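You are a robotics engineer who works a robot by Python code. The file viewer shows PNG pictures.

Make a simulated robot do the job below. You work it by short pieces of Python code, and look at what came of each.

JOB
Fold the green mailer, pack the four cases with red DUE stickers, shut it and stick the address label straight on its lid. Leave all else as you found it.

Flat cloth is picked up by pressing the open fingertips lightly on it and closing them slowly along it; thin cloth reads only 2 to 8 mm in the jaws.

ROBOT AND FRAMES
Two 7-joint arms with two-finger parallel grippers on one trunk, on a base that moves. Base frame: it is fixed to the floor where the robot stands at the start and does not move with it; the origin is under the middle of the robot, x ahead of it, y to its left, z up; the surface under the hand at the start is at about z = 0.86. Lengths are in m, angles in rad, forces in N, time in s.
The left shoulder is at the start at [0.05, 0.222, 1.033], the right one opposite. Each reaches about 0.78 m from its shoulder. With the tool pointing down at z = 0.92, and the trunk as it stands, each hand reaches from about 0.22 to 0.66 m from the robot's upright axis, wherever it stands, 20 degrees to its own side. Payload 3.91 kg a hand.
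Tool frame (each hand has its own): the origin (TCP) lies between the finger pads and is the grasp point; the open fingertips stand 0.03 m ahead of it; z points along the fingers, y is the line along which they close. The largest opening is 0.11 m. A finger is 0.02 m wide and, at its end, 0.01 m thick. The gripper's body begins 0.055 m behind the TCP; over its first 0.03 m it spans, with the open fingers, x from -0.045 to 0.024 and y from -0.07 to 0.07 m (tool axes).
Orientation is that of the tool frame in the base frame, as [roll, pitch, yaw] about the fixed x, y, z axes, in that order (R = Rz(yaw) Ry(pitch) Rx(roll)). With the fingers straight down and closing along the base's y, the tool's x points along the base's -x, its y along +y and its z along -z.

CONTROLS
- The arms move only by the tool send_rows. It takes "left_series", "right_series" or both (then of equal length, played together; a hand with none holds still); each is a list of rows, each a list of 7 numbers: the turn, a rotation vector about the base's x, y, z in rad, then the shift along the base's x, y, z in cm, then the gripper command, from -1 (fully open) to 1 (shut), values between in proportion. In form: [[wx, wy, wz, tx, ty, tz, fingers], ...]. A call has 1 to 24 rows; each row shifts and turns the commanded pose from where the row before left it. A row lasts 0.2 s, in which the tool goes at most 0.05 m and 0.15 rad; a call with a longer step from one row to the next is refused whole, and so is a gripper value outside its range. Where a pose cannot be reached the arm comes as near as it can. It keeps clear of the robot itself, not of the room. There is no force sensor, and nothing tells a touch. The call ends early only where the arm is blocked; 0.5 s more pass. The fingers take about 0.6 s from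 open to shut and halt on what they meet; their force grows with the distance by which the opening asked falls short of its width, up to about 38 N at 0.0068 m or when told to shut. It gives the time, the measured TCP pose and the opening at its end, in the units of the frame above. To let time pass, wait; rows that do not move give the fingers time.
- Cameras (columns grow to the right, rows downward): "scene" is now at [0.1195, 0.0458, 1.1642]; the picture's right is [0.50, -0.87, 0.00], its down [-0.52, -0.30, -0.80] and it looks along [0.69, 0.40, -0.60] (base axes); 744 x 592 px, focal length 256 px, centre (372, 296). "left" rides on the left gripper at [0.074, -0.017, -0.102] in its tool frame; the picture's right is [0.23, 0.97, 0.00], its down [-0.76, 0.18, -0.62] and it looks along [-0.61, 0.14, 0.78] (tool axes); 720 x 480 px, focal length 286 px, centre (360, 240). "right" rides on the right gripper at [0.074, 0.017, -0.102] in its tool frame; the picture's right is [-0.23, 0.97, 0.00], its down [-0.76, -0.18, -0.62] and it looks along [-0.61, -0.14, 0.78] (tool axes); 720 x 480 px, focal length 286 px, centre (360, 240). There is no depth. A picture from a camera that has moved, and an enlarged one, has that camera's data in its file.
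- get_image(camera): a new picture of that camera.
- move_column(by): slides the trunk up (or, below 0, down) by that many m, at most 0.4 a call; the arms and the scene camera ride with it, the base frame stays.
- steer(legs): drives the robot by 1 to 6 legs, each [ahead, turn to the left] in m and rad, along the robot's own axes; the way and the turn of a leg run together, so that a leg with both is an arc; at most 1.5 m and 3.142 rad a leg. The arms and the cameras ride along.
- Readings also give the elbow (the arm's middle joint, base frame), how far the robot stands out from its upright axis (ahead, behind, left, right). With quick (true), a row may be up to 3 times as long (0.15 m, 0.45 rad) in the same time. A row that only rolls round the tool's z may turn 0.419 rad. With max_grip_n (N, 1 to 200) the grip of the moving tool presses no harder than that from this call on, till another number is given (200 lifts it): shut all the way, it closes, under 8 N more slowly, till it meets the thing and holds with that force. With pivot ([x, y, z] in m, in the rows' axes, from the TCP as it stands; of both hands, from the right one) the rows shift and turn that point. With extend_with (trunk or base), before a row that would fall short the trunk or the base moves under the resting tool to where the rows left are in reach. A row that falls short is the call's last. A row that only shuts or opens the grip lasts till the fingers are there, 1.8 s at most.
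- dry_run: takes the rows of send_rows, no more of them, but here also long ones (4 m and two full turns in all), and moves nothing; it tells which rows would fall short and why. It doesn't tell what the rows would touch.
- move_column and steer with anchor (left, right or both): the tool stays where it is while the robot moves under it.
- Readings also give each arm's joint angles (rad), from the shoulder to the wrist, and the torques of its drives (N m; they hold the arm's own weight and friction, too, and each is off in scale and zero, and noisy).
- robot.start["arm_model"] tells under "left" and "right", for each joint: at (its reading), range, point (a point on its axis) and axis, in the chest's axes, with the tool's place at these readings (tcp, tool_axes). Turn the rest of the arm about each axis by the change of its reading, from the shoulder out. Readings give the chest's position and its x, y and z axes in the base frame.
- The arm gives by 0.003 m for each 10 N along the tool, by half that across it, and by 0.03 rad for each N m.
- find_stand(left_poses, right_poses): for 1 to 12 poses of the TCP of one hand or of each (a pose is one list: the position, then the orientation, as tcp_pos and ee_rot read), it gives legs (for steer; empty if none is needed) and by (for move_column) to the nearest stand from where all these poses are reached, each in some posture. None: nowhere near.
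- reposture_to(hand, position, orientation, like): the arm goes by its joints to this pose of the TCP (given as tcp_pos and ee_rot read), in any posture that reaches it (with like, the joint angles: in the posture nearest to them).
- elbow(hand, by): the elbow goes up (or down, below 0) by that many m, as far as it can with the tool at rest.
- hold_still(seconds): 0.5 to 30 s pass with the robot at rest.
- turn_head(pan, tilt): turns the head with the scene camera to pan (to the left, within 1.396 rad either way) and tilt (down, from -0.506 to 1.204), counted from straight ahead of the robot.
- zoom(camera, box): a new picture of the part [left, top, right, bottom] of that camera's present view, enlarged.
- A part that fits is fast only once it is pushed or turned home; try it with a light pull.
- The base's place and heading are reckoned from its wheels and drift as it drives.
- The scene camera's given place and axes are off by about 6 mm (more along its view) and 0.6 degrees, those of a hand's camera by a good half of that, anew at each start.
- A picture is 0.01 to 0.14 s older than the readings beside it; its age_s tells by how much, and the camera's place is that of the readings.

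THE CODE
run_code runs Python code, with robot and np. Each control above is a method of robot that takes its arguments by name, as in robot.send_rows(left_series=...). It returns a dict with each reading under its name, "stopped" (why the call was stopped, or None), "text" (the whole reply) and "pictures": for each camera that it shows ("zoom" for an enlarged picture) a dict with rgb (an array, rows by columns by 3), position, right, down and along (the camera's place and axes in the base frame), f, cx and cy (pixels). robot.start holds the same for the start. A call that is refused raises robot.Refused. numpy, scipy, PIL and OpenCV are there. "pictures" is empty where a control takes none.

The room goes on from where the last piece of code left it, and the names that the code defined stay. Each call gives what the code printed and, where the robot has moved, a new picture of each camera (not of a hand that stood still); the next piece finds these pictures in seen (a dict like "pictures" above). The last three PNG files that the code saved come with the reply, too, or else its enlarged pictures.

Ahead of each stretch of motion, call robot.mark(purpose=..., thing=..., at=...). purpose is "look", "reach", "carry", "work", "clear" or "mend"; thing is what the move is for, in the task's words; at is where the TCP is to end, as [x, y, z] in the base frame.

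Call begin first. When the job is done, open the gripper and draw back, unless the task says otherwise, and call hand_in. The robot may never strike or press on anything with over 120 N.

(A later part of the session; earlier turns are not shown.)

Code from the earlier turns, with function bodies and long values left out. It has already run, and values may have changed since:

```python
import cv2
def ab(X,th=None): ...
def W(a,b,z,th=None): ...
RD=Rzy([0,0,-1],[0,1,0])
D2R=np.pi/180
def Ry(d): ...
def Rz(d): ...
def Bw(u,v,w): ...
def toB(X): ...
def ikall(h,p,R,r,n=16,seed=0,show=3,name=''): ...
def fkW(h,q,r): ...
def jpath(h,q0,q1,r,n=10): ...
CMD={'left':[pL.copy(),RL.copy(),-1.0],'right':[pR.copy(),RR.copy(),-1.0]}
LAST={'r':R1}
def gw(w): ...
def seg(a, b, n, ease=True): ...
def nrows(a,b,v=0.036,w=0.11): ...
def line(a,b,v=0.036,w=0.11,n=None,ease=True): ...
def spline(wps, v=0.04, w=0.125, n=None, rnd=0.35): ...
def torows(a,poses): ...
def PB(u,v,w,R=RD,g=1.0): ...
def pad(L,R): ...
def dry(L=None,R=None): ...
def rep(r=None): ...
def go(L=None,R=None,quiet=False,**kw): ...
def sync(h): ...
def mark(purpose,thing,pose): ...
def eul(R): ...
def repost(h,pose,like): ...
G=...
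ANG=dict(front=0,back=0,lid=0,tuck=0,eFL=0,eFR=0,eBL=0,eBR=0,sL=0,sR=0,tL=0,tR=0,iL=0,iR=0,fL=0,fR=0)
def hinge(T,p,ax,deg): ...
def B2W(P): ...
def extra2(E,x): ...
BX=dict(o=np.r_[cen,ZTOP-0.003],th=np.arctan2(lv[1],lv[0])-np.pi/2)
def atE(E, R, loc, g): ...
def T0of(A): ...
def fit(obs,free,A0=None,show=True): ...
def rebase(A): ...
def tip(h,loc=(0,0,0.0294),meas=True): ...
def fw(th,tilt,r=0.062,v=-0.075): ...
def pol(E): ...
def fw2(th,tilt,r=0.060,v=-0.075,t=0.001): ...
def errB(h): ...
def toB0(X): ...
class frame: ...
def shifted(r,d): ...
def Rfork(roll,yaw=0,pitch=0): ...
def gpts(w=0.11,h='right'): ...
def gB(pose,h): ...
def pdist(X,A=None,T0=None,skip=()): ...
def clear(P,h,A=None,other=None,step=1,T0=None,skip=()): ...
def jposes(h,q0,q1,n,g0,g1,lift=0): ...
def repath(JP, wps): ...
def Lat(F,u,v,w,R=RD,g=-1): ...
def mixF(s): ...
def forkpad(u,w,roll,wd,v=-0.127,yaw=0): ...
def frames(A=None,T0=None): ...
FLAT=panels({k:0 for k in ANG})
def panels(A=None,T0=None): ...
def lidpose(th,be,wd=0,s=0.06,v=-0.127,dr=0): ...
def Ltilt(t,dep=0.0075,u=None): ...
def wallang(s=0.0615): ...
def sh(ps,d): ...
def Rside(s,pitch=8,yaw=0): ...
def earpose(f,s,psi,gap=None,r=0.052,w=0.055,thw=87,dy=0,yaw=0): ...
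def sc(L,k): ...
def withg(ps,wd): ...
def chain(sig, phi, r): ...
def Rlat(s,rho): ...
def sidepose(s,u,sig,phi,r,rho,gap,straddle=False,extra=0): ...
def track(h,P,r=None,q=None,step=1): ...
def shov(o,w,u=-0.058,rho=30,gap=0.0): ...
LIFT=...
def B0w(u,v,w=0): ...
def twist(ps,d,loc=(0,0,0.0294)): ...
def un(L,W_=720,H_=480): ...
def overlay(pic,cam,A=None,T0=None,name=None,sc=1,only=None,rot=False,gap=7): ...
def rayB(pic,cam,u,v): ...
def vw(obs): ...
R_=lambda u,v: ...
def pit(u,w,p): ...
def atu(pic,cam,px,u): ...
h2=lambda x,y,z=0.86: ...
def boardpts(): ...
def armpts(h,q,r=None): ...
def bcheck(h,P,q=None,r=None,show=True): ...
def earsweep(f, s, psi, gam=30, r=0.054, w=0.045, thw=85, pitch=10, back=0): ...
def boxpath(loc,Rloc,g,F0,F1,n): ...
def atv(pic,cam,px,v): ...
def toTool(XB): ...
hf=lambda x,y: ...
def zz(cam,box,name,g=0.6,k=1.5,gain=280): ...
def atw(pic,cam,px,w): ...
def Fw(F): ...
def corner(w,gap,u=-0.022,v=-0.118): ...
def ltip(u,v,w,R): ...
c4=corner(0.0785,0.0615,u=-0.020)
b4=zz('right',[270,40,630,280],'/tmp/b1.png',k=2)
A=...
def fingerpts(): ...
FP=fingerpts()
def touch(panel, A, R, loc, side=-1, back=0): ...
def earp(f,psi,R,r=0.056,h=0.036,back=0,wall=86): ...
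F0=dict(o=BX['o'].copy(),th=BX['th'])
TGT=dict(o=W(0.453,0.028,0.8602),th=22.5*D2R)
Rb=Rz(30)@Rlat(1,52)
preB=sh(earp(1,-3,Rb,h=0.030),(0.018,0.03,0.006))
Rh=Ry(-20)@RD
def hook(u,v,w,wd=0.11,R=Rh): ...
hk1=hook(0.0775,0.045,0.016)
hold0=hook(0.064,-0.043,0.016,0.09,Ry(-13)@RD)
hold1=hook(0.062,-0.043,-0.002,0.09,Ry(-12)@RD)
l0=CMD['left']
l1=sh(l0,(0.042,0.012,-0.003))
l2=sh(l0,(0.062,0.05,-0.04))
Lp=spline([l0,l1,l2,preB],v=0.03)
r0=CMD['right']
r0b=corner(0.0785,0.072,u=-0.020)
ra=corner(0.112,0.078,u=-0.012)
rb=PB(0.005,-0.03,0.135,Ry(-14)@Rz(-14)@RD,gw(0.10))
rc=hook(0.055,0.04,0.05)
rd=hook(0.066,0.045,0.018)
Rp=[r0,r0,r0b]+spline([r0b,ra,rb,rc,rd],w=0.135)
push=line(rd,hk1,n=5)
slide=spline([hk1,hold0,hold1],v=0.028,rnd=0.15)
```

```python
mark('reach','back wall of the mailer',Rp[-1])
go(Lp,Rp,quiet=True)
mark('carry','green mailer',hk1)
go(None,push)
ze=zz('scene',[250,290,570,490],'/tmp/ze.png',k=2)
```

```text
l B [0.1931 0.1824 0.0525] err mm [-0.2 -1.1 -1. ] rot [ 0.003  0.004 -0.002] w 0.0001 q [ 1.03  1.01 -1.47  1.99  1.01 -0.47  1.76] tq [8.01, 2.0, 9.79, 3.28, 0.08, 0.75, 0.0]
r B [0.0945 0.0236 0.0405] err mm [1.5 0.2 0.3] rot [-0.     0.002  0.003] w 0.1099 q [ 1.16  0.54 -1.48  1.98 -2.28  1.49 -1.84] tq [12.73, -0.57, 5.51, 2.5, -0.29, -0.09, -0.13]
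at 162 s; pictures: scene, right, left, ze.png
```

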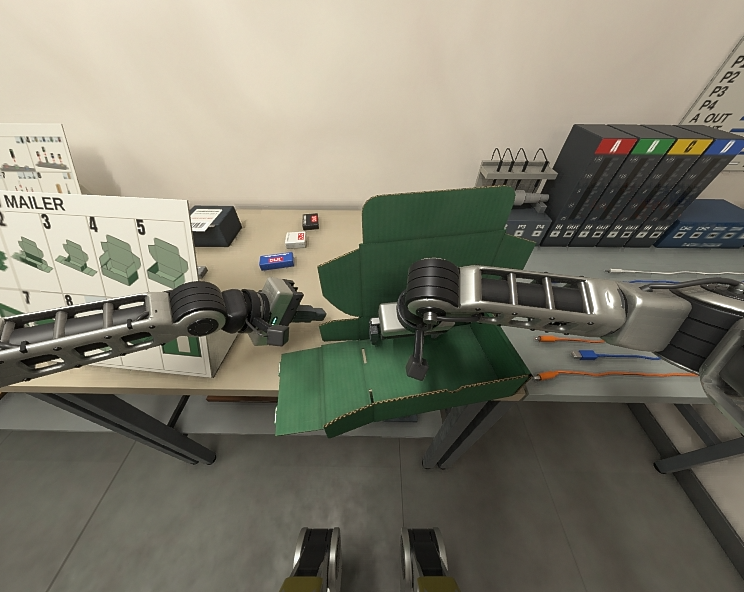

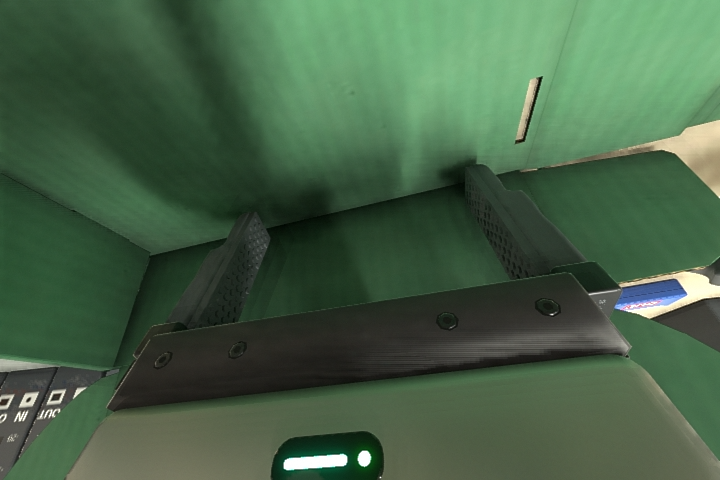

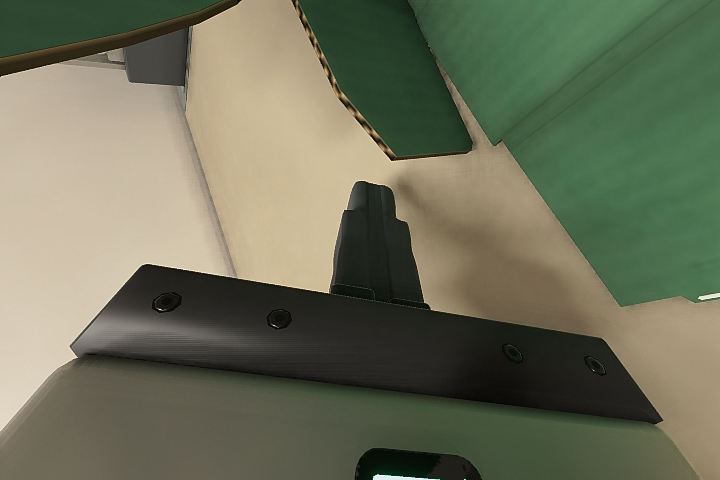

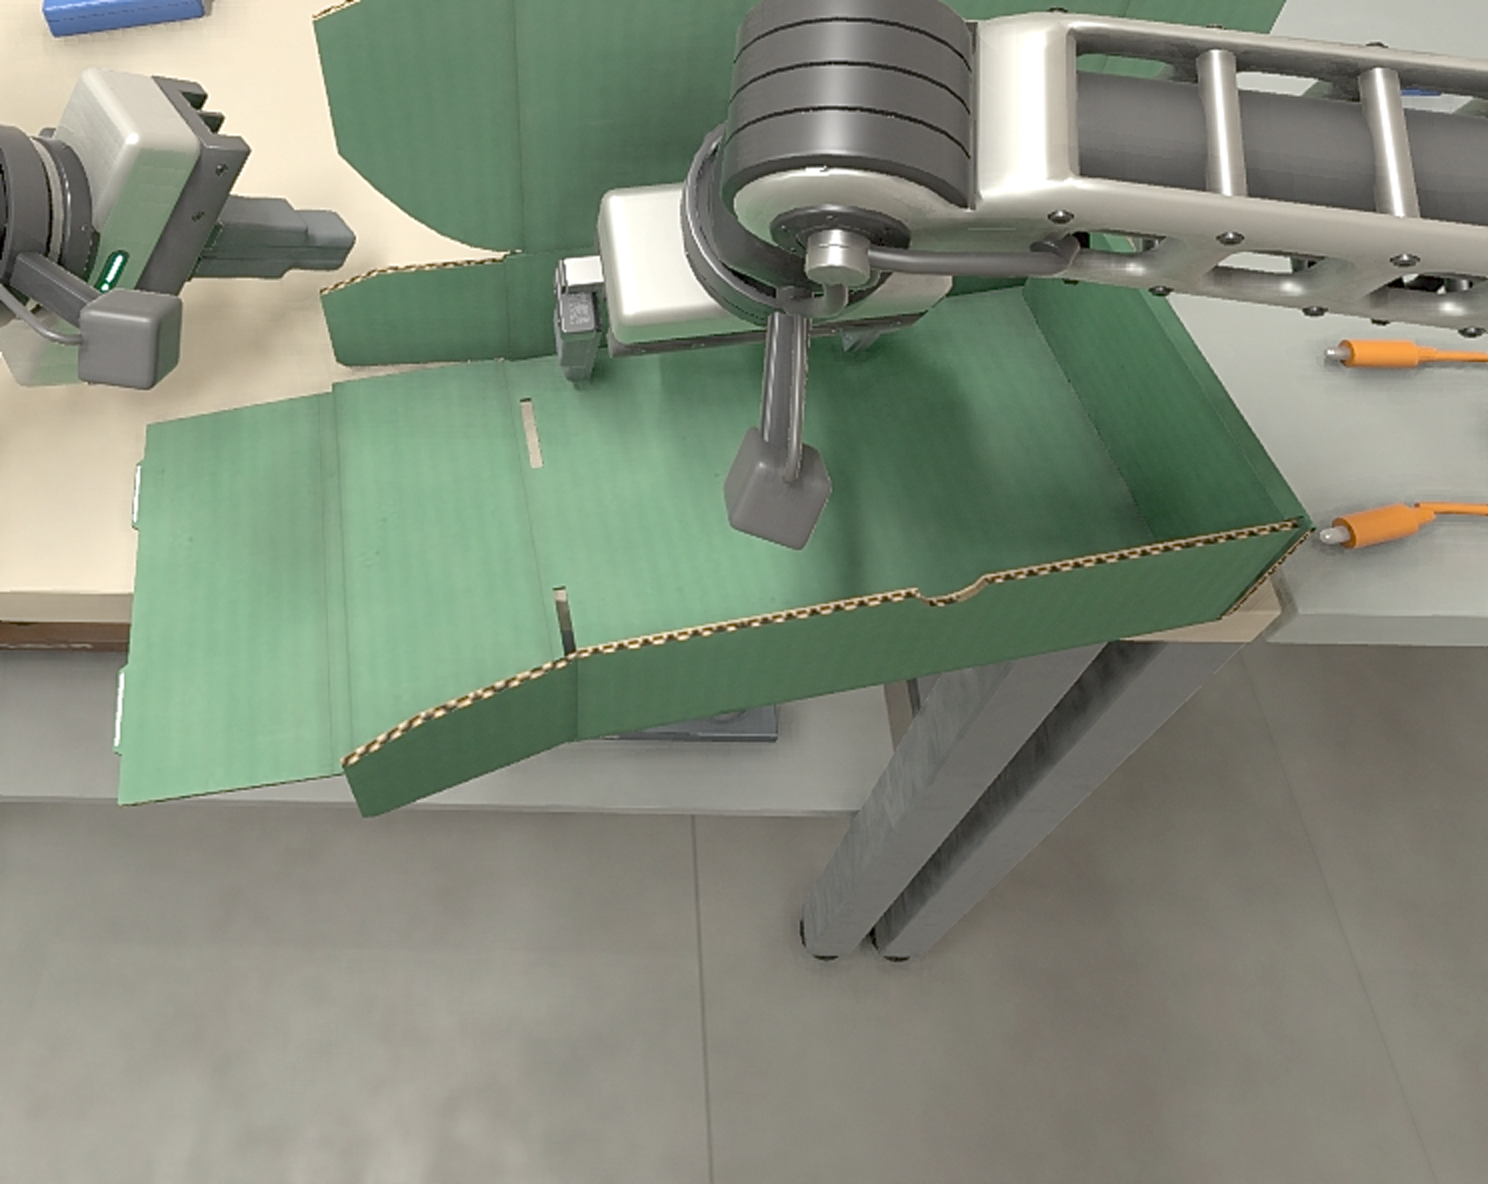

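```python
BX.update(o=TGT['o'].copy(),th=TGT['th'])
obs=[(seen['right'],'right',[('base',(0.026,0.1145),(531,78)),('base',(0.026,0.1195),(542,76)),('base',(0.058,0.1145),(514.5,143)),('base',(0.058,0.1195),(523.5,141)),('back',(0.1525,-0.112),(119,369))]),
 (ze,'scene',sc([('base',(0.058,0.1195),(520,399)),('base',(0.026,0.1145),(543,466)),('base',(-0.026,0.1195),(554,588)),('back',(0.1525,0.112),(523,251)),('front',(-0.1525,0.12),(576,651)),('front',(-0.1525,-0.12),(1303,520)),('eFL',(-0.135,0.195),(341,762)),('eBL',(0.135,0.195),(321,294)),('front',(-0.0785,-0.12,0),(1220,618))],2)),
 (seen['left'],'left',[('eBL',(0.135,0.195),(394,156))])]
A=fit(obs,['du','dv','yaw','front','back','eFL','eBL']); rebase(A); print(ab(BX['o']),BX['th']/D2R); rep()
for v in(-0.12,-0.04,0.12,0.19,0.25):
    u=0
    for _ in range(5):
        a,b,_z=ab(Bw(u,v,0)); u-=a-(0.4045-(b+0.03)*0.0185)
    print('edge at v',v,round(u,3))
overlay(seen['scene'],'scene',name='/tmp/o1.png',sc=2)
```

```text
{'du': 4.4, 'dv': 8.8, 'yaw': 3.1, 'front': 89.0, 'back': 88.5, 'eFL': -10.0, 'eBL': -6.2} res mm [2.4 1.5 1.9 1.1 0.7 0.7 0.6 0.8 0.6 0.6 2.3 0.1 1.1 3.5 0.4]
[0.456  0.0374 0.8602] 25.606379453167932
l B [0.1238 0.2082 0.0525] err mm [ 0.  -1.1 -1. ] rot [ 0.002  0.004 -0.002] w 0.0001 q [ 1.03  1.01 -1.47  1.99  1.01 -0.47  1.76] tq [8.01, 2.0, 9.79, 3.28, 0.08, 0.75, 0.0]
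r B [0.0569 0.0337 0.0405] err mm [1.4 0.5 0.3] rot [-0.     0.002  0.003] w 0.1099 q [ 1.16  0.54 -1.48  1.98 -2.28  1.49 -1.84] tq [12.73, -0.57, 5.51, 2.5, -0.29, -0.09, -0.13]
edge at v -0.12 -0.077
edge at v -0.04 -0.062
edge at v 0.12 -0.03
edge at v 0.19 -0.017
edge at v 0.25 -0.005
at 162 s; pictures: o1.png
```

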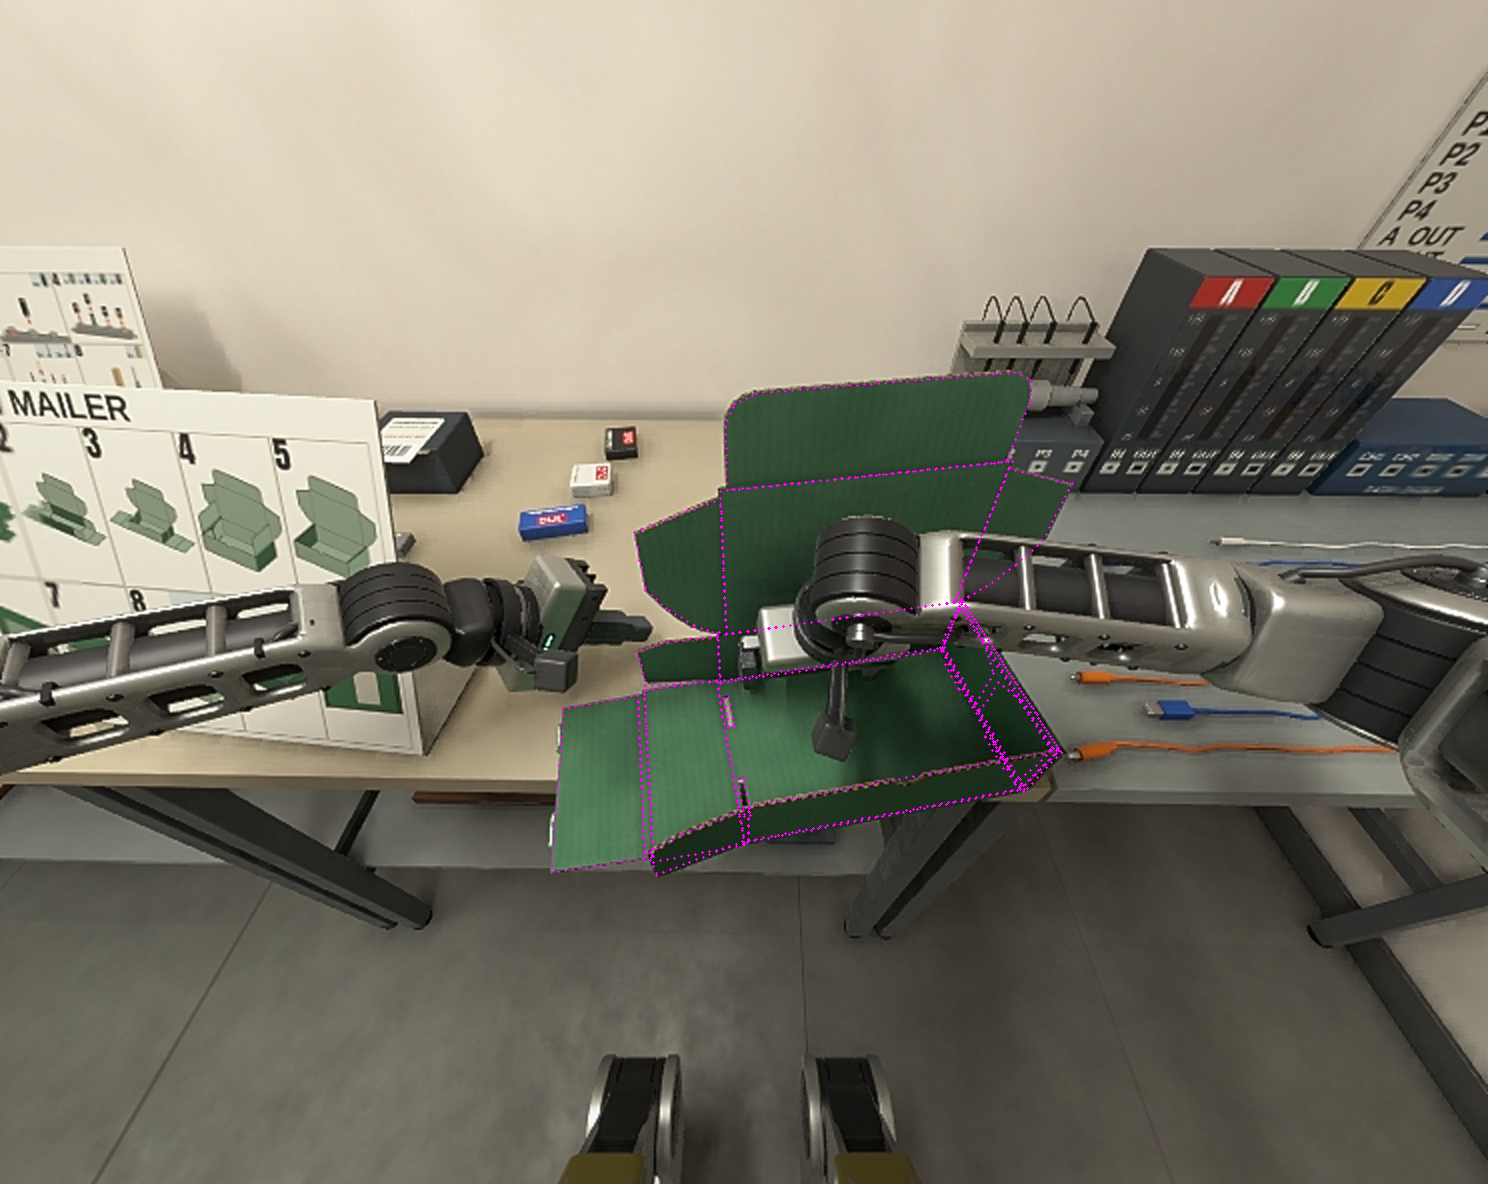

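```python
Rb=Rz(28)@Rlat(1,49); Rfr=Rz(-22)@Rlat(1,45)
hold0=hook(0.055,-0.038,0.016,0.09,Ry(-13)@RD); hold1=hook(0.052,-0.040,-0.0015,0.09,Ry(-12)@RD)
slide=spline([CMD['right'],hold0,hold1],v=0.028,rnd=0.15)
ps_b=[-6,12,32,54,76,98,120,140,154,163]; ps_f=[-10,10,32,54,76,98,120,140,154,163]
PBk=[earp(1,p,Rb,h=0.018,wall=88) for p in ps_b]; PFr=[earp(-1,p,Rfr,h=0.018,wall=88) for p in ps_f]
for nm,ps_,P in(('eBL',ps_b,PBk),('eFL',ps_f,PFr)):
    o,q=bcheck('left',P); print(np.round(o[:,2],2))
    for p,x in zip(ps_,P):
        X=gB(x,'left'); print('  ',p,np.round(toB(x[0]),3),'minw %.3f'%X[:,2].min(),pdist(X,{'eBL':90,nm:p},skip=(nm,'base','sL','tL','iL')),'hand %.3f'%np.min(np.linalg.norm(X[:,None]-gB(hold1,'right')[None],axis=-1)))
P=[shov(0.08,-0.012),shov(0.06,-0.012)]+[sidepose(1,*x) for x in LIFT]
o,_=bcheck('left',P,q); print(np.round(o[:,2],2),np.round(o[:,3],3))
clear(slide,'right',skip=('base',))
```

```text
hand-board 0.067 arm-board 0.063 marg 0.22 maxerr 0.0000 [ 0.36  0.41 -0.85  2.09  0.47 -1.12  1.72]
[0.47 0.37 0.29 0.24 0.22 0.24 0.29 0.35 0.39 0.42]
   -6 [0.102 0.192 0.038] minw 0.012 (0.009, 'fL', array([0.082, 0.177, 0.127])) hand 0.150
   12 [0.075 0.198 0.039] minw 0.012 (0.028, 'fL', array([0.056, 0.183, 0.127])) hand 0.152
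   32 [0.049 0.193 0.039] minw 0.013 (0.03, 'fL', array([0.073, 0.201, 0.128])) hand 0.144
   54 [0.031 0.183 0.04 ] minw 0.014 (0.033, 'fL', array([0.054, 0.19 , 0.129])) hand 0.133
   76 [0.017 0.165 0.041] minw 0.014 (0.038, 'eFL', array([-0.111,  0.178,  0.1  ])) hand 0.115
   98 [0.012 0.142 0.041] minw 0.015 (0.032, 'eFL', array([-0.077,  0.175,  0.1  ])) hand 0.093
   120 [0.017 0.118 0.041] minw 0.015 (0.031, 'eFL', array([-0.073,  0.151,  0.1  ])) hand 0.069
   140 [0.025 0.103 0.04 ] minw 0.014 (0.028, 'fL', array([0.052, 0.148, 0.093])) hand 0.055
   154 [0.034 0.094 0.04 ] minw 0.014 (0.019, 'fL', array([0.061, 0.139, 0.093])) hand 0.046
   163 [0.041 0.09  0.04 ] minw 0.014 (0.012, 'fL', array([0.068, 0.135, 0.092])) hand 0.040
hand-board 0.087 arm-board 0.080 marg 0.16 maxerr 0.0000 [ 0.85  0.6  -1.29  2.01  1.38 -0.98  0.98]
[0.16 0.24 0.32 0.39 0.46 0.51 0.53 0.53 0.52 0.51]
   -10 [-0.106  0.19   0.039] minw 0.012 (0.049, 'front', array([-0.107,  0.161,  0.025])) hand 0.161
   10 [-0.078  0.197  0.04 ] minw 0.013 (0.048, 'front', array([-0.079,  0.168,  0.026])) hand 0.156
   32 [-0.052  0.193  0.041] minw 0.014 (0.051, 'front', array([-0.053,  0.165,  0.027])) hand 0.146
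   54 [-0.034  0.183  0.042] minw 0.014 (0.048, 'front', array([-0.053,  0.162,  0.027])) hand 0.134
   76 [-0.02   0.165  0.042] minw 0.015 (0.029, 'eBL', array([-0.021,  0.136,  0.028])) hand 0.116
   98 [-0.015  0.141  0.042] minw 0.015 (0.015, 'eBL', array([-0.011,  0.124,  0.015])) hand 0.094
   120 [-0.019  0.119  0.042] minw 0.015 (0.011, 'eBL', array([-0.007,  0.122,  0.028])) hand 0.071
   140 [-0.027  0.104  0.042] minw 0.015 (0.013, 'eBL', array([-0.008,  0.124,  0.045])) hand 0.055
   154 [-0.036  0.094  0.042] minw 0.014 (0.007, 'eBL', array([0.027, 0.128, 0.065])) hand 0.046
   163 [-0.043  0.089  0.041] minw 0.014 (0.002, 'eBL', array([0.019, 0.123, 0.065])) hand 0.043
hand-board 0.097 arm-board 0.121 marg 0.00 maxerr 0.0022 [ 1.39  0.46 -1.5   2.09  1.36 -1.35  1.8 ]
[0.15 0.17 0.07 0.03 0.   0.   0.01 0.07 0.14 0.23 0.31 0.37 0.43] [0.    0.    0.    0.    0.001 0.002 0.    0.    0.    0.    0.    0.    0.   ]
0 [0.051 0.014 0.041] minw 0.010 (0.002, 'lid', array([0.078, 0.035, 0.107])) 
1 [ 0.046 -0.009  0.042] minw 0.010 (0.006, 'lid', array([0.074, 0.012, 0.107])) 
2 [ 0.04  -0.032  0.041] minw 0.010 (0.009, 'lid', array([ 0.071, -0.01 ,  0.105])) 
3 [ 0.036 -0.04   0.025] minw -0.006 (0.005, 'iR', array([ 0.001, -0.11 ,  0.074]))
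at 162 s; pictures: none, as the robot has not moved
```

```python
mark('work','base of the mailer',hold1)
pre=sh(PBk[0],(0.008,0.002,0.0))
go(line(CMD['left'],pre,n=len(slide)),slide,quiet=True)
mark('work','back left ear of the mailer',PBk[-1])
go(PBk,None)
LAST['r']=robot.hold_still(seconds=2.0)
```

```text
l B [0.0407 0.0906 0.0406] err mm [0.1 1.  0.8] rot [-0.003 -0.    -0.005] w 0.0001 q [ 0.84  0.62 -1.38  2.1   0.47 -0.9   2.21] tq [7.46, 0.57, 9.06, 4.26, -0.57, 0.6, -0.01]
r B [ 0.0389 -0.0376  0.0348] err mm [2.8 2.4 9.6] rot [ 0.003 -0.015  0.004] w 0.09 q [ 1.16  0.76 -1.46  2.   -2.1   1.42 -2.08] tq [5.29, 2.46, -0.01, -0.36, 0.34, 0.64, -0.05]
at 168 s; pictures: scene, right, left
```

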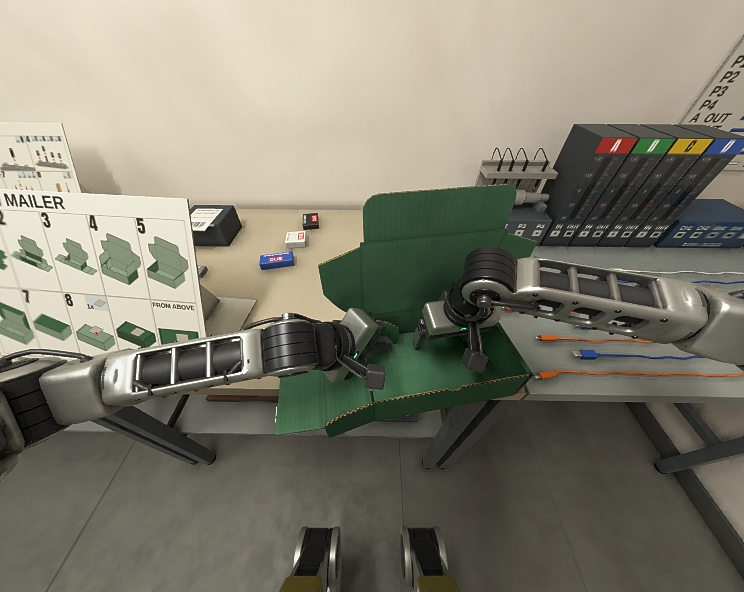

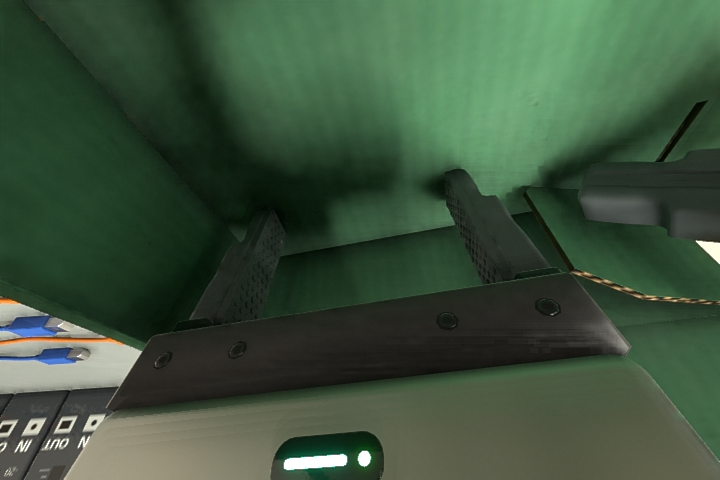

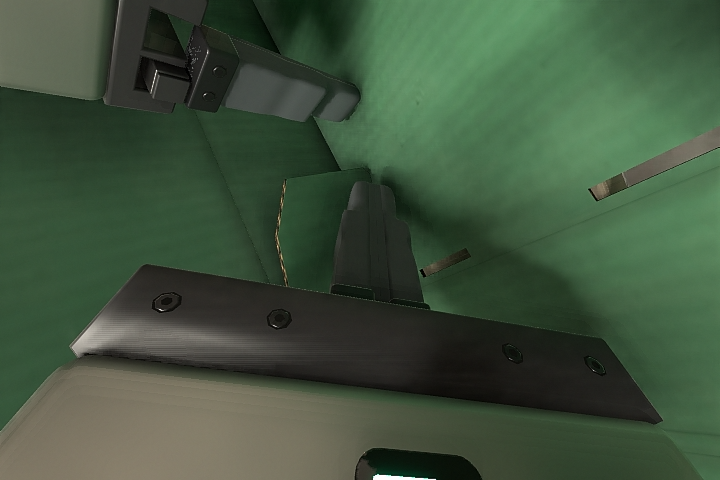

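```python
A=fit([(seen['right'],'right',[('eBL',(0.135,0.195,0.0015),(572,271)),('eBL',(0.085,0.195,0.0015),(526,195)),('base',(0.026,0.1145),(697,102))]),(seen['left'],'left',[('base',(-0.026,0.1145),(588,189)),('base',(-0.026,0.1195),(597,201)),('base',(0.026,0.1145),(467,249)),('base',(0.058,0.1145),(420,271)),('eBL',(0.135,0.195,0.0015),(286,180))])],['du','dv','yaw','eBL','back'],{'eBL':160})
def Rfe(p): return Rz(np.interp(p,[-10,60,140],[-20,-16,-4]))@Rlat(1,np.interp(p,[-10,60,140],[45,42,31]))
ps_f=[-10,10,32,54,76,98,120,140,154,163]
PFr=[earp(-1,p,Rfe(p),h=0.018,wall=88) for p in ps_f]
way=[CMD['left'],earp(1,130,Rz(22)@Rlat(1,48),h=0.02),earp(1,85,Rz(12)@Rlat(1,47),h=0.022),ltip(-0.02,0.205,0.028,Rz(0)@Rlat(1,46)),ltip(-0.085,0.228,0.028,Rz(-14)@Rlat(1,45)),ltip(-0.118,0.205,0.024,Rfe(-10)),sh(PFr[0],(-0.008,0,0))]
TR=spline(way,v=0.032,rnd=0.2); print(len(TR))
o,q=bcheck('left',TR+PFr); print(np.round(o[:,2],2))
for x in TR:
    X=gB(x,'left'); print(np.round(toB(x[0]),3),'minw %.3f'%X[:,2].min(),pdist(X,{'eBL':180},skip=('eBL','base','sL','tL','iL')))
for p,x in zip(ps_f,PFr):
    X=gB(x,'left'); print('  ',p,np.round(toB(x[0]),3),pdist(X,{'eBL':88,'eFL':p},skip=('eFL','base','sL','tL','iL')),'hand %.3f'%np.min(np.linalg.norm(X[:,None]-gB(hold1,'right')[None],axis=-1)))
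dry(TR,None)
```

```text
{'du': 2.6, 'dv': -0.1, 'yaw': 0.8, 'eBL': 163.0, 'back': 92.4} res mm [0.6 2.2 0.8 0.6 0.6 0.8 0.9 1. ]
11
hand-board 0.088 arm-board 0.102 marg 0.10 maxerr 0.0000 [ 0.86  0.48 -1.3   2.13  0.97 -1.27  1.61]
[0.36 0.33 0.32 0.28 0.25 0.21 0.17 0.13 0.1  0.1  0.12 0.14 0.21 0.27 0.33 0.36 0.38 0.39 0.39 0.39 0.38]
[0.028 0.106 0.043] minw 0.017 (0.021, 'fL', array([0.059, 0.148, 0.096]))
[0.022 0.129 0.046] minw 0.019 (0.029, 'fL', array([0.057, 0.167, 0.099]))
[0.019 0.154 0.047] minw 0.020 (0.036, 'fL', array([0.044, 0.152, 0.136]))
[0.007 0.18  0.048] minw 0.021 (0.049, 'fL', array([0.032, 0.175, 0.136]))
[-0.007  0.205  0.048] minw 0.021 (0.068, 'fL', array([0.017, 0.198, 0.137]))
[-0.026  0.227  0.048] minw 0.022 (0.055, 'eFL', array([-0.036,  0.2  ,  0.034]))
[-0.052  0.238  0.049] minw 0.022 (0.031, 'eFL', array([-0.066,  0.212,  0.034]))
[-0.079  0.244  0.048] minw 0.021 (0.026, 'eFL', array([-0.075,  0.216,  0.034]))
[-0.101  0.232  0.046] minw 0.019 (0.011, 'eFL', array([-0.1  ,  0.203,  0.032]))
[-0.112  0.211  0.043] minw 0.015 (0.014, 'eFL', array([-0.108,  0.194,  0.05 ]))
[-0.114  0.19   0.039] minw 0.012 (0.009, 'eFL', array([-0.102,  0.194,  0.025]))
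   -10 [-0.106  0.19   0.039] (0.049, 'front', array([-0.106,  0.161,  0.025])) hand 0.161
   10 [-0.078  0.197  0.04 ] (0.048, 'front', array([-0.077,  0.168,  0.026])) hand 0.156
   32 [-0.054  0.194  0.042] (0.051, 'front', array([-0.053,  0.165,  0.026])) hand 0.146
   54 [-0.036  0.183  0.043] (0.047, 'front', array([-0.053,  0.16 ,  0.027])) hand 0.132
   76 [-0.023  0.163  0.044] (0.027, 'eBL', array([-0.02 ,  0.136,  0.027])) hand 0.110
   98 [-0.019  0.138  0.045] (0.015, 'eBL', array([-0.011,  0.126,  0.016])) hand 0.082
   120 [-0.023  0.118  0.046] (0.016, 'eBL', array([-0.012,  0.127,  0.033])) hand 0.059
   140 [-0.032  0.101  0.046] (0.025, 'eBL', array([-0.02 ,  0.124,  0.055])) hand 0.038
   154 [-0.041  0.091  0.046] (0.022, 'eBL', array([0.007, 0.135, 0.082])) hand 0.029
   163 [-0.049  0.085  0.046] (0.017, 'front', array([-0.061,  0.063,  0.025])) hand 0.028
every row is in reach
at 168 s; pictures: scene
```

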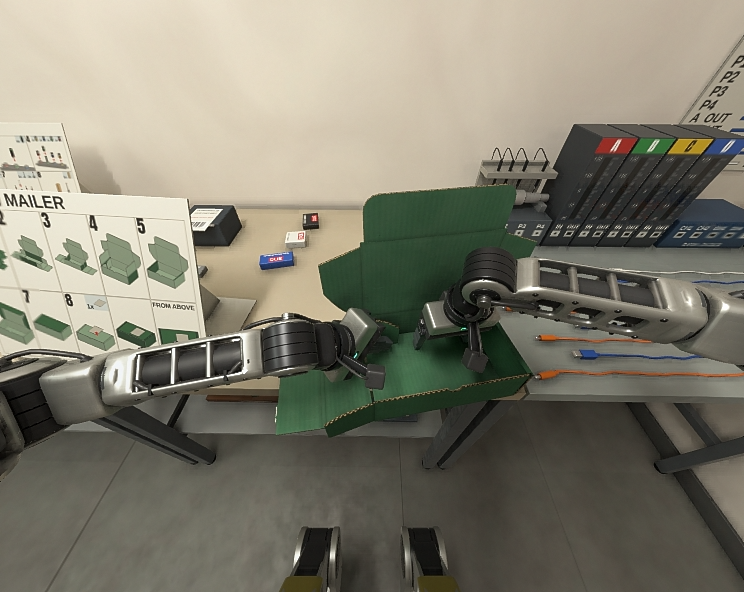

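```python
rebase(dict(du=2.0,dv=0,yaw=0.4))
PFr=[earp(-1,p,Rfe(p),h=0.018,wall=88) for p in ps_f]
mark('reach','front left ear of the mailer',TR[-1])
go(TR,None)
ze=zz('scene',[270,290,470,440],'/tmp/ze.png',k=1.5)
```

```text
l B [-0.1146  0.1909  0.0406] err mm [ 0.3 -0.2  1.5] rot [-0.002 -0.002 -0.004] w 0.0001 q [ 1.06  1.02 -1.72  2.4   1.3  -0.66  1.08] tq [6.09, 1.07, 6.56, 4.5, 0.48, 0.52, 0.01]
r B [ 0.0367 -0.038   0.0348] err mm [2.9 2.2 9.6] rot [ 0.002 -0.015  0.004] w 0.0897 q [ 1.16  0.76 -1.46  2.   -2.1   1.43 -2.08] tq [5.34, 2.3, 0.3, -0.22, 0.34, 0.68, -0.03]
at 171 s; pictures: scene, left, ze.png
```

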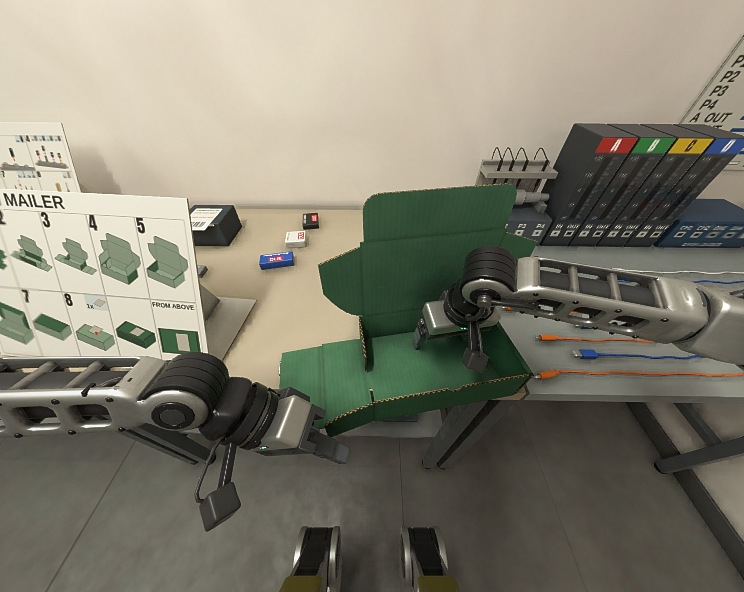

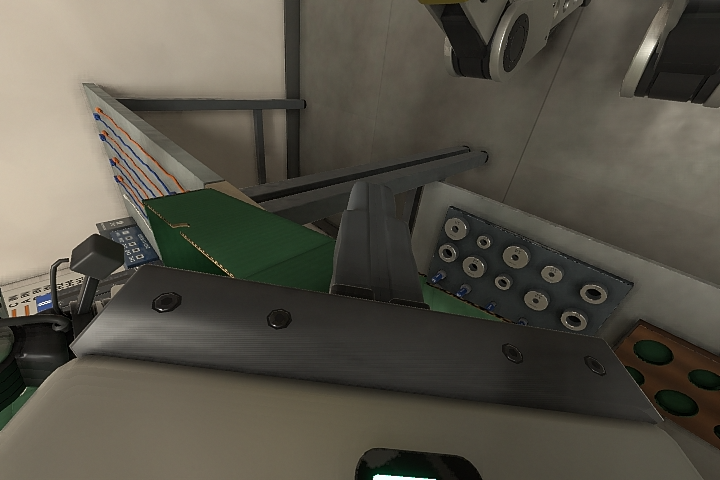

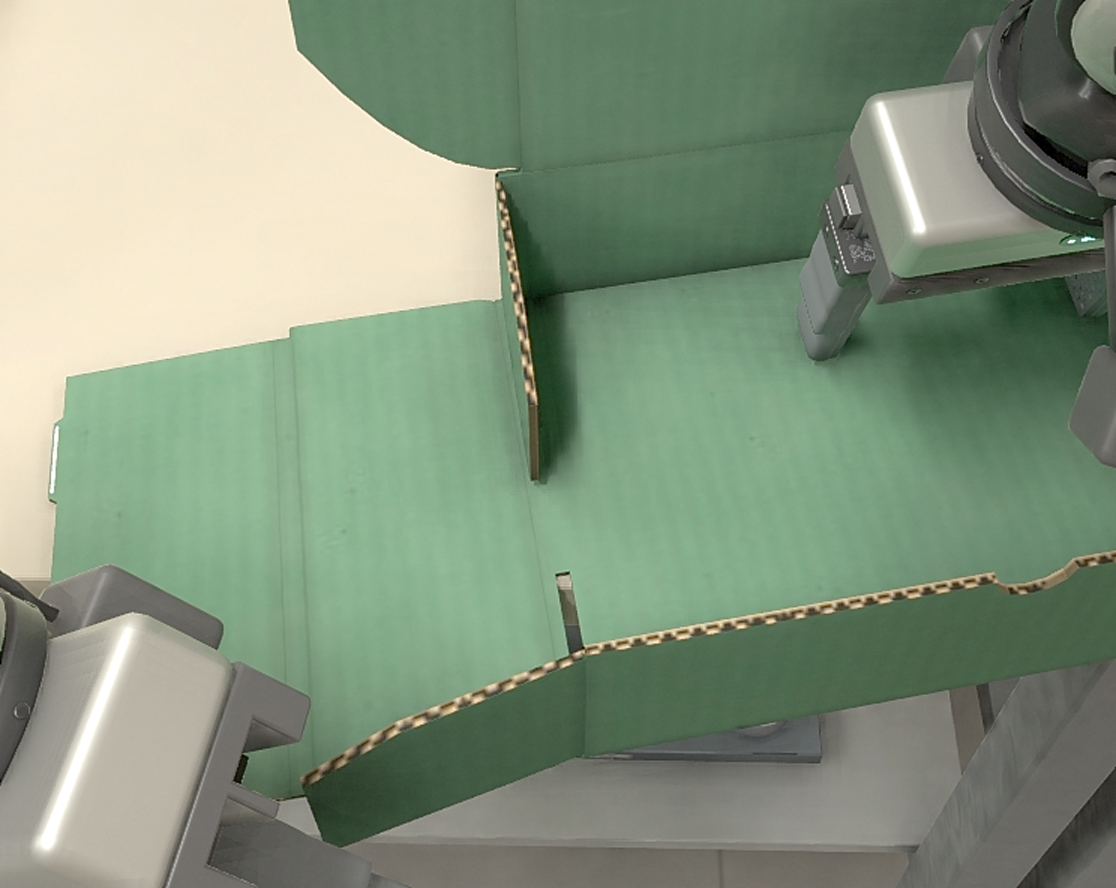

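```python
ANG['eBL']=90
mark('work','front left ear of the mailer',PFr[-1])
go(PFr,None)
LAST['r']=robot.hold_still(seconds=2.0)
```

```text
l B [-0.0464  0.0859  0.0462] err mm [2.6 0.4 0.5] rot [-0.001 -0.002 -0.001] w 0.0001 q [ 1.24  0.51 -1.67  2.13  1.07 -0.98  1.8 ] tq [8.01, -1.27, 9.64, 3.75, 0.0, 0.59, 0.05]
r B [ 0.0367 -0.038   0.0348] err mm [2.9 2.2 9.6] rot [ 0.002 -0.015  0.004] w 0.0897 q [ 1.16  0.76 -1.46  2.   -2.1   1.43 -2.08] tq [5.35, 2.04, 0.07, -0.14, 0.36, 0.65, -0.07]
at 175 s; pictures: scene, left
```

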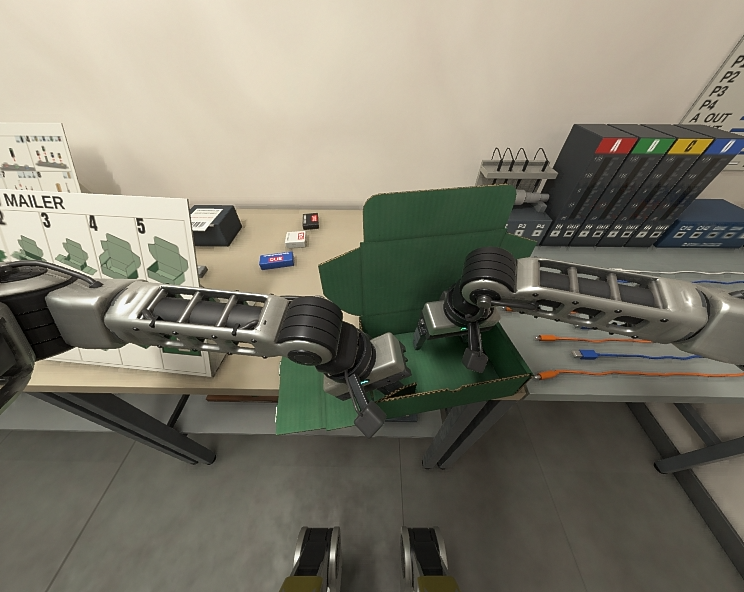

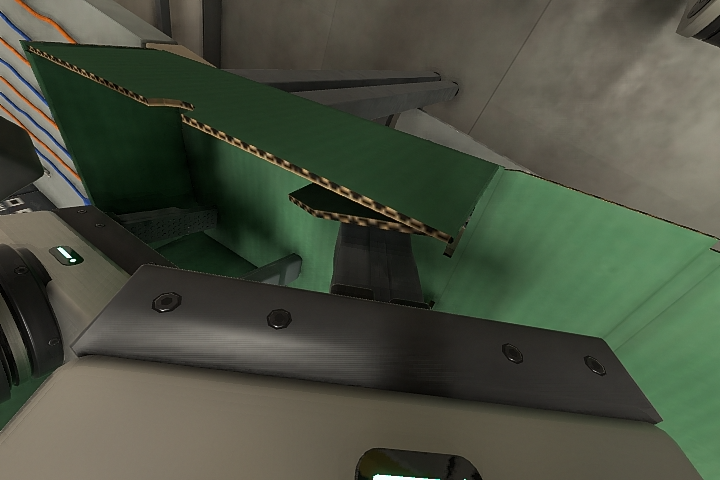

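```python
s_=1; ANG['eFL']=90
def yawed(ps,d,loc=(0,0,0.0294)):
    R=Rz(d)@ps[1]; return [ps[0]+ps[1]@np.array(loc)-R@np.array(loc),R,ps[2]]
u0=-0.036
way=[CMD['left'],earp(-1,130,Rfe(130),h=0.02),earp(-1,85,Rz(-8)@Rlat(1,33),h=0.024),yawed(shov(0.09,0.032,u0),-8),yawed(shov(0.172,0.026,u0),-8),yawed(shov(0.174,-0.008,u0),-8)]
LP0=spline(way,v=0.036,rnd=0.2)+[yawed(shov(0.157,-0.013,u0),-8),yawed(shov(0.144,-0.012,u0),-8)]
LIFTL=[(max(a[0],u) ,)+a[1:] for a,u in zip(LIFT,[-0.036,-0.036,-0.034,-0.030,-0.026,-0.022,-0.019,-0.016,-0.015,-0.015,-0.015])]
LP1=[yawed(sidepose(1,*a),-8*np.interp(i,[4,8],[1,0])) for i,a in enumerate(LIFTL[:9])]
LP2=[sidepose(1,-0.015,89.5,62,0.06,19,0.079),sidepose(1,-0.015,89.5,76,0.06,17,0.077),sidepose(1,-0.015,89.5,89,0.06,15,0,True,0.003)]+[sidepose(1,-0.015,90,ph,r_,rho,0,True,e) for ph,r_,rho,e in((100,0.059,14,0.002),(112,0.057,13,0.0008),(124,0.056,12,0.0005),(135,0.055,10,0),(146,0.053,7,0),(156,0.052,4,0),(164,0.051,2,0),(170,0.05,0,0))]
o,q=bcheck('left',LP0+LP1+LP2); print(len(LP0),np.round(o[:,2],2))
clear(LP0,'left',dict(eFL=180),skip=('eFL',)); clear(LP1[-2:]+LP2,'left',dict(sL=90,tL=45,iL=45),other=[sh(CMD['right'],(0.003,0.002,0.0096))],skip=('sL','tL','iL','eFL','eBL'))
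print([round(0.055*(1-p[2]),4) for p in LP2]); r=dry(LP0+LP1,None)
```

```text
hand-board 0.055 arm-board 0.102 marg 0.12 maxerr 0.0000 [ 1.43  0.29 -1.7   1.91  1.39 -1.46  1.83]
11 [0.38 0.35 0.29 0.23 0.18 0.16 0.16 0.18 0.23 0.23 0.23 0.19 0.15 0.12 0.12 0.13 0.16 0.2  0.27 0.33 0.38 0.43 0.47 0.49 0.5  0.51 0.53 0.55 0.57 0.56 0.55]
0 [-0.033  0.104  0.049] minw 0.019 (0.016, 'base', array([-0.024,  0.095,  0.019])) 
1 [-0.025  0.131  0.052] minw 0.022 (0.019, 'base', array([-0.016,  0.122,  0.022])) 
2 [-0.025  0.162  0.054] minw 0.024 (0.021, 'sL', array([-0.016,  0.153,  0.024])) 
3 [-0.029  0.195  0.054] minw 0.024 (0.021, 'sL', array([-0.04 ,  0.189,  0.024])) 
4 [-0.033  0.228  0.053] minw 0.023 (0.02, 'iL', array([-0.024,  0.22 ,  0.023])) 
5 [-0.034  0.261  0.052] minw 0.022 (0.019, 'iL', array([-0.045,  0.256,  0.022])) 
6 [-0.034  0.293  0.049] minw 0.019 (0.019, 'iL', array([-0.025,  0.284,  0.019])) 
7 [-0.034  0.317  0.038] minw 0.008 (0.023, 'iL', array([-0.027,  0.293,  0.017])) 
8 [-0.034  0.319  0.013] minw -0.016 (0.022, 'iL', array([-0.027,  0.295, -0.007])) 
9 [-0.034  0.302  0.008] minw -0.022 (0.013, 'iL', array([-0.027,  0.278, -0.013])) 
10 [-0.034  0.289  0.009] minw -0.020 (0.01, 'iL', array([-0.046,  0.275,  0.013])) 
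0 [-0.016  0.154  0.147] minw 0.104 (0.053, 'fL', array([0.029, 0.155, 0.206])) hand 0.075
1 [-0.015  0.134  0.135] minw 0.091 (0.052, 'fL', array([0.03 , 0.174, 0.178])) hand 0.049
2 [-0.015  0.121  0.123] minw 0.080 (0.051, 'fL', array([0.03 , 0.16 , 0.168])) hand 0.034
3 [-0.015  0.11   0.113] minw 0.071 (0.051, 'fL', array([0.03 , 0.147, 0.159])) hand 0.027
4 [-0.015  0.101  0.102] minw 0.062 (0.051, 'fL', array([0.03 , 0.137, 0.149])) hand 0.019
5 [-0.015  0.1    0.09 ] minw 0.051 (0.05, 'base', array([-0.025,  0.136,  0.051])) hand 0.023
6 [-0.015  0.102  0.08 ] minw 0.042 (0.04, 'base', array([-0.005,  0.135,  0.042])) hand 0.024
7 [-0.015  0.104  0.07 ] minw 0.034 (0.033, 'base', array([-0.025,  0.134,  0.034])) hand 0.024
8 [-0.015  0.106  0.064] minw 0.029 (0.028, 'base', array([-0.025,  0.134,  0.029])) hand 0.026
9 [-0.015  0.109  0.06 ] minw 0.027 (0.025, 'base', array([-0.005,  0.125,  0.028])) hand 0.022
10 [-0.015  0.111  0.057] minw 0.026 (0.024, 'base', array([-0.025,  0.125,  0.027])) hand 0.019
11 [-0.015  0.114  0.055] minw 0.025 (0.023, 'base', array([-0.025,  0.125,  0.026])) hand 0.019
12 [-0.015  0.116  0.055] minw 0.026 (0.023, 'base', array([-0.025,  0.125,  0.026])) hand 0.019
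[0.079, 0.077, 0.0713, 0.0695, 0.0634, 0.057, 0.0489, 0.0397, 0.0312, 0.0242, 0.0189]
every row is in reach
at 175 s; pictures: scene
```

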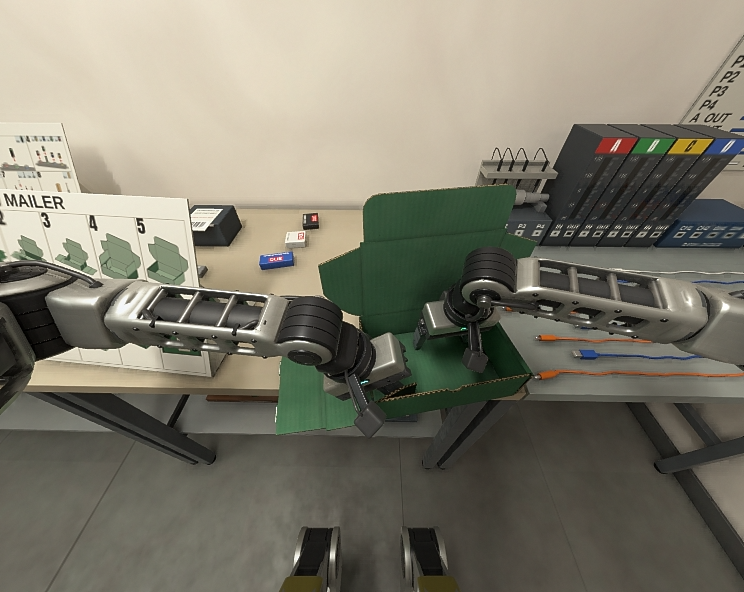

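```python
mark('reach','left side wall of the mailer',LP0[-1])
go(LP0,None)
ze=zz('scene',[250,230,490,450],'/tmp/ze.png',k=1.5)
overlay(ze,'scene',name='/tmp/o1.png',sc=1.5)
```

```text
l B [-0.0308  0.2917  0.0075] err mm [ 3.2  2.7 -2. ] rot [0.003 0.003 0.001] w 0.0001 q [ 1.19  1.25 -1.78  2.27  1.37 -0.76  1.01] tq [5.81, 0.86, 8.18, 4.44, 0.63, 0.98, -0.03]
r B [ 0.0366 -0.0383  0.0348] err mm [2.8 2.  9.6] rot [ 0.001 -0.013  0.002] w 0.0898 q [ 1.16  0.76 -1.46  2.   -2.1   1.42 -2.08] tq [4.71, 2.37, 0.19, 0.68, 0.49, 0.41, 0.0]
at 178 s; pictures: scene, left, ze.png, o1.png
```

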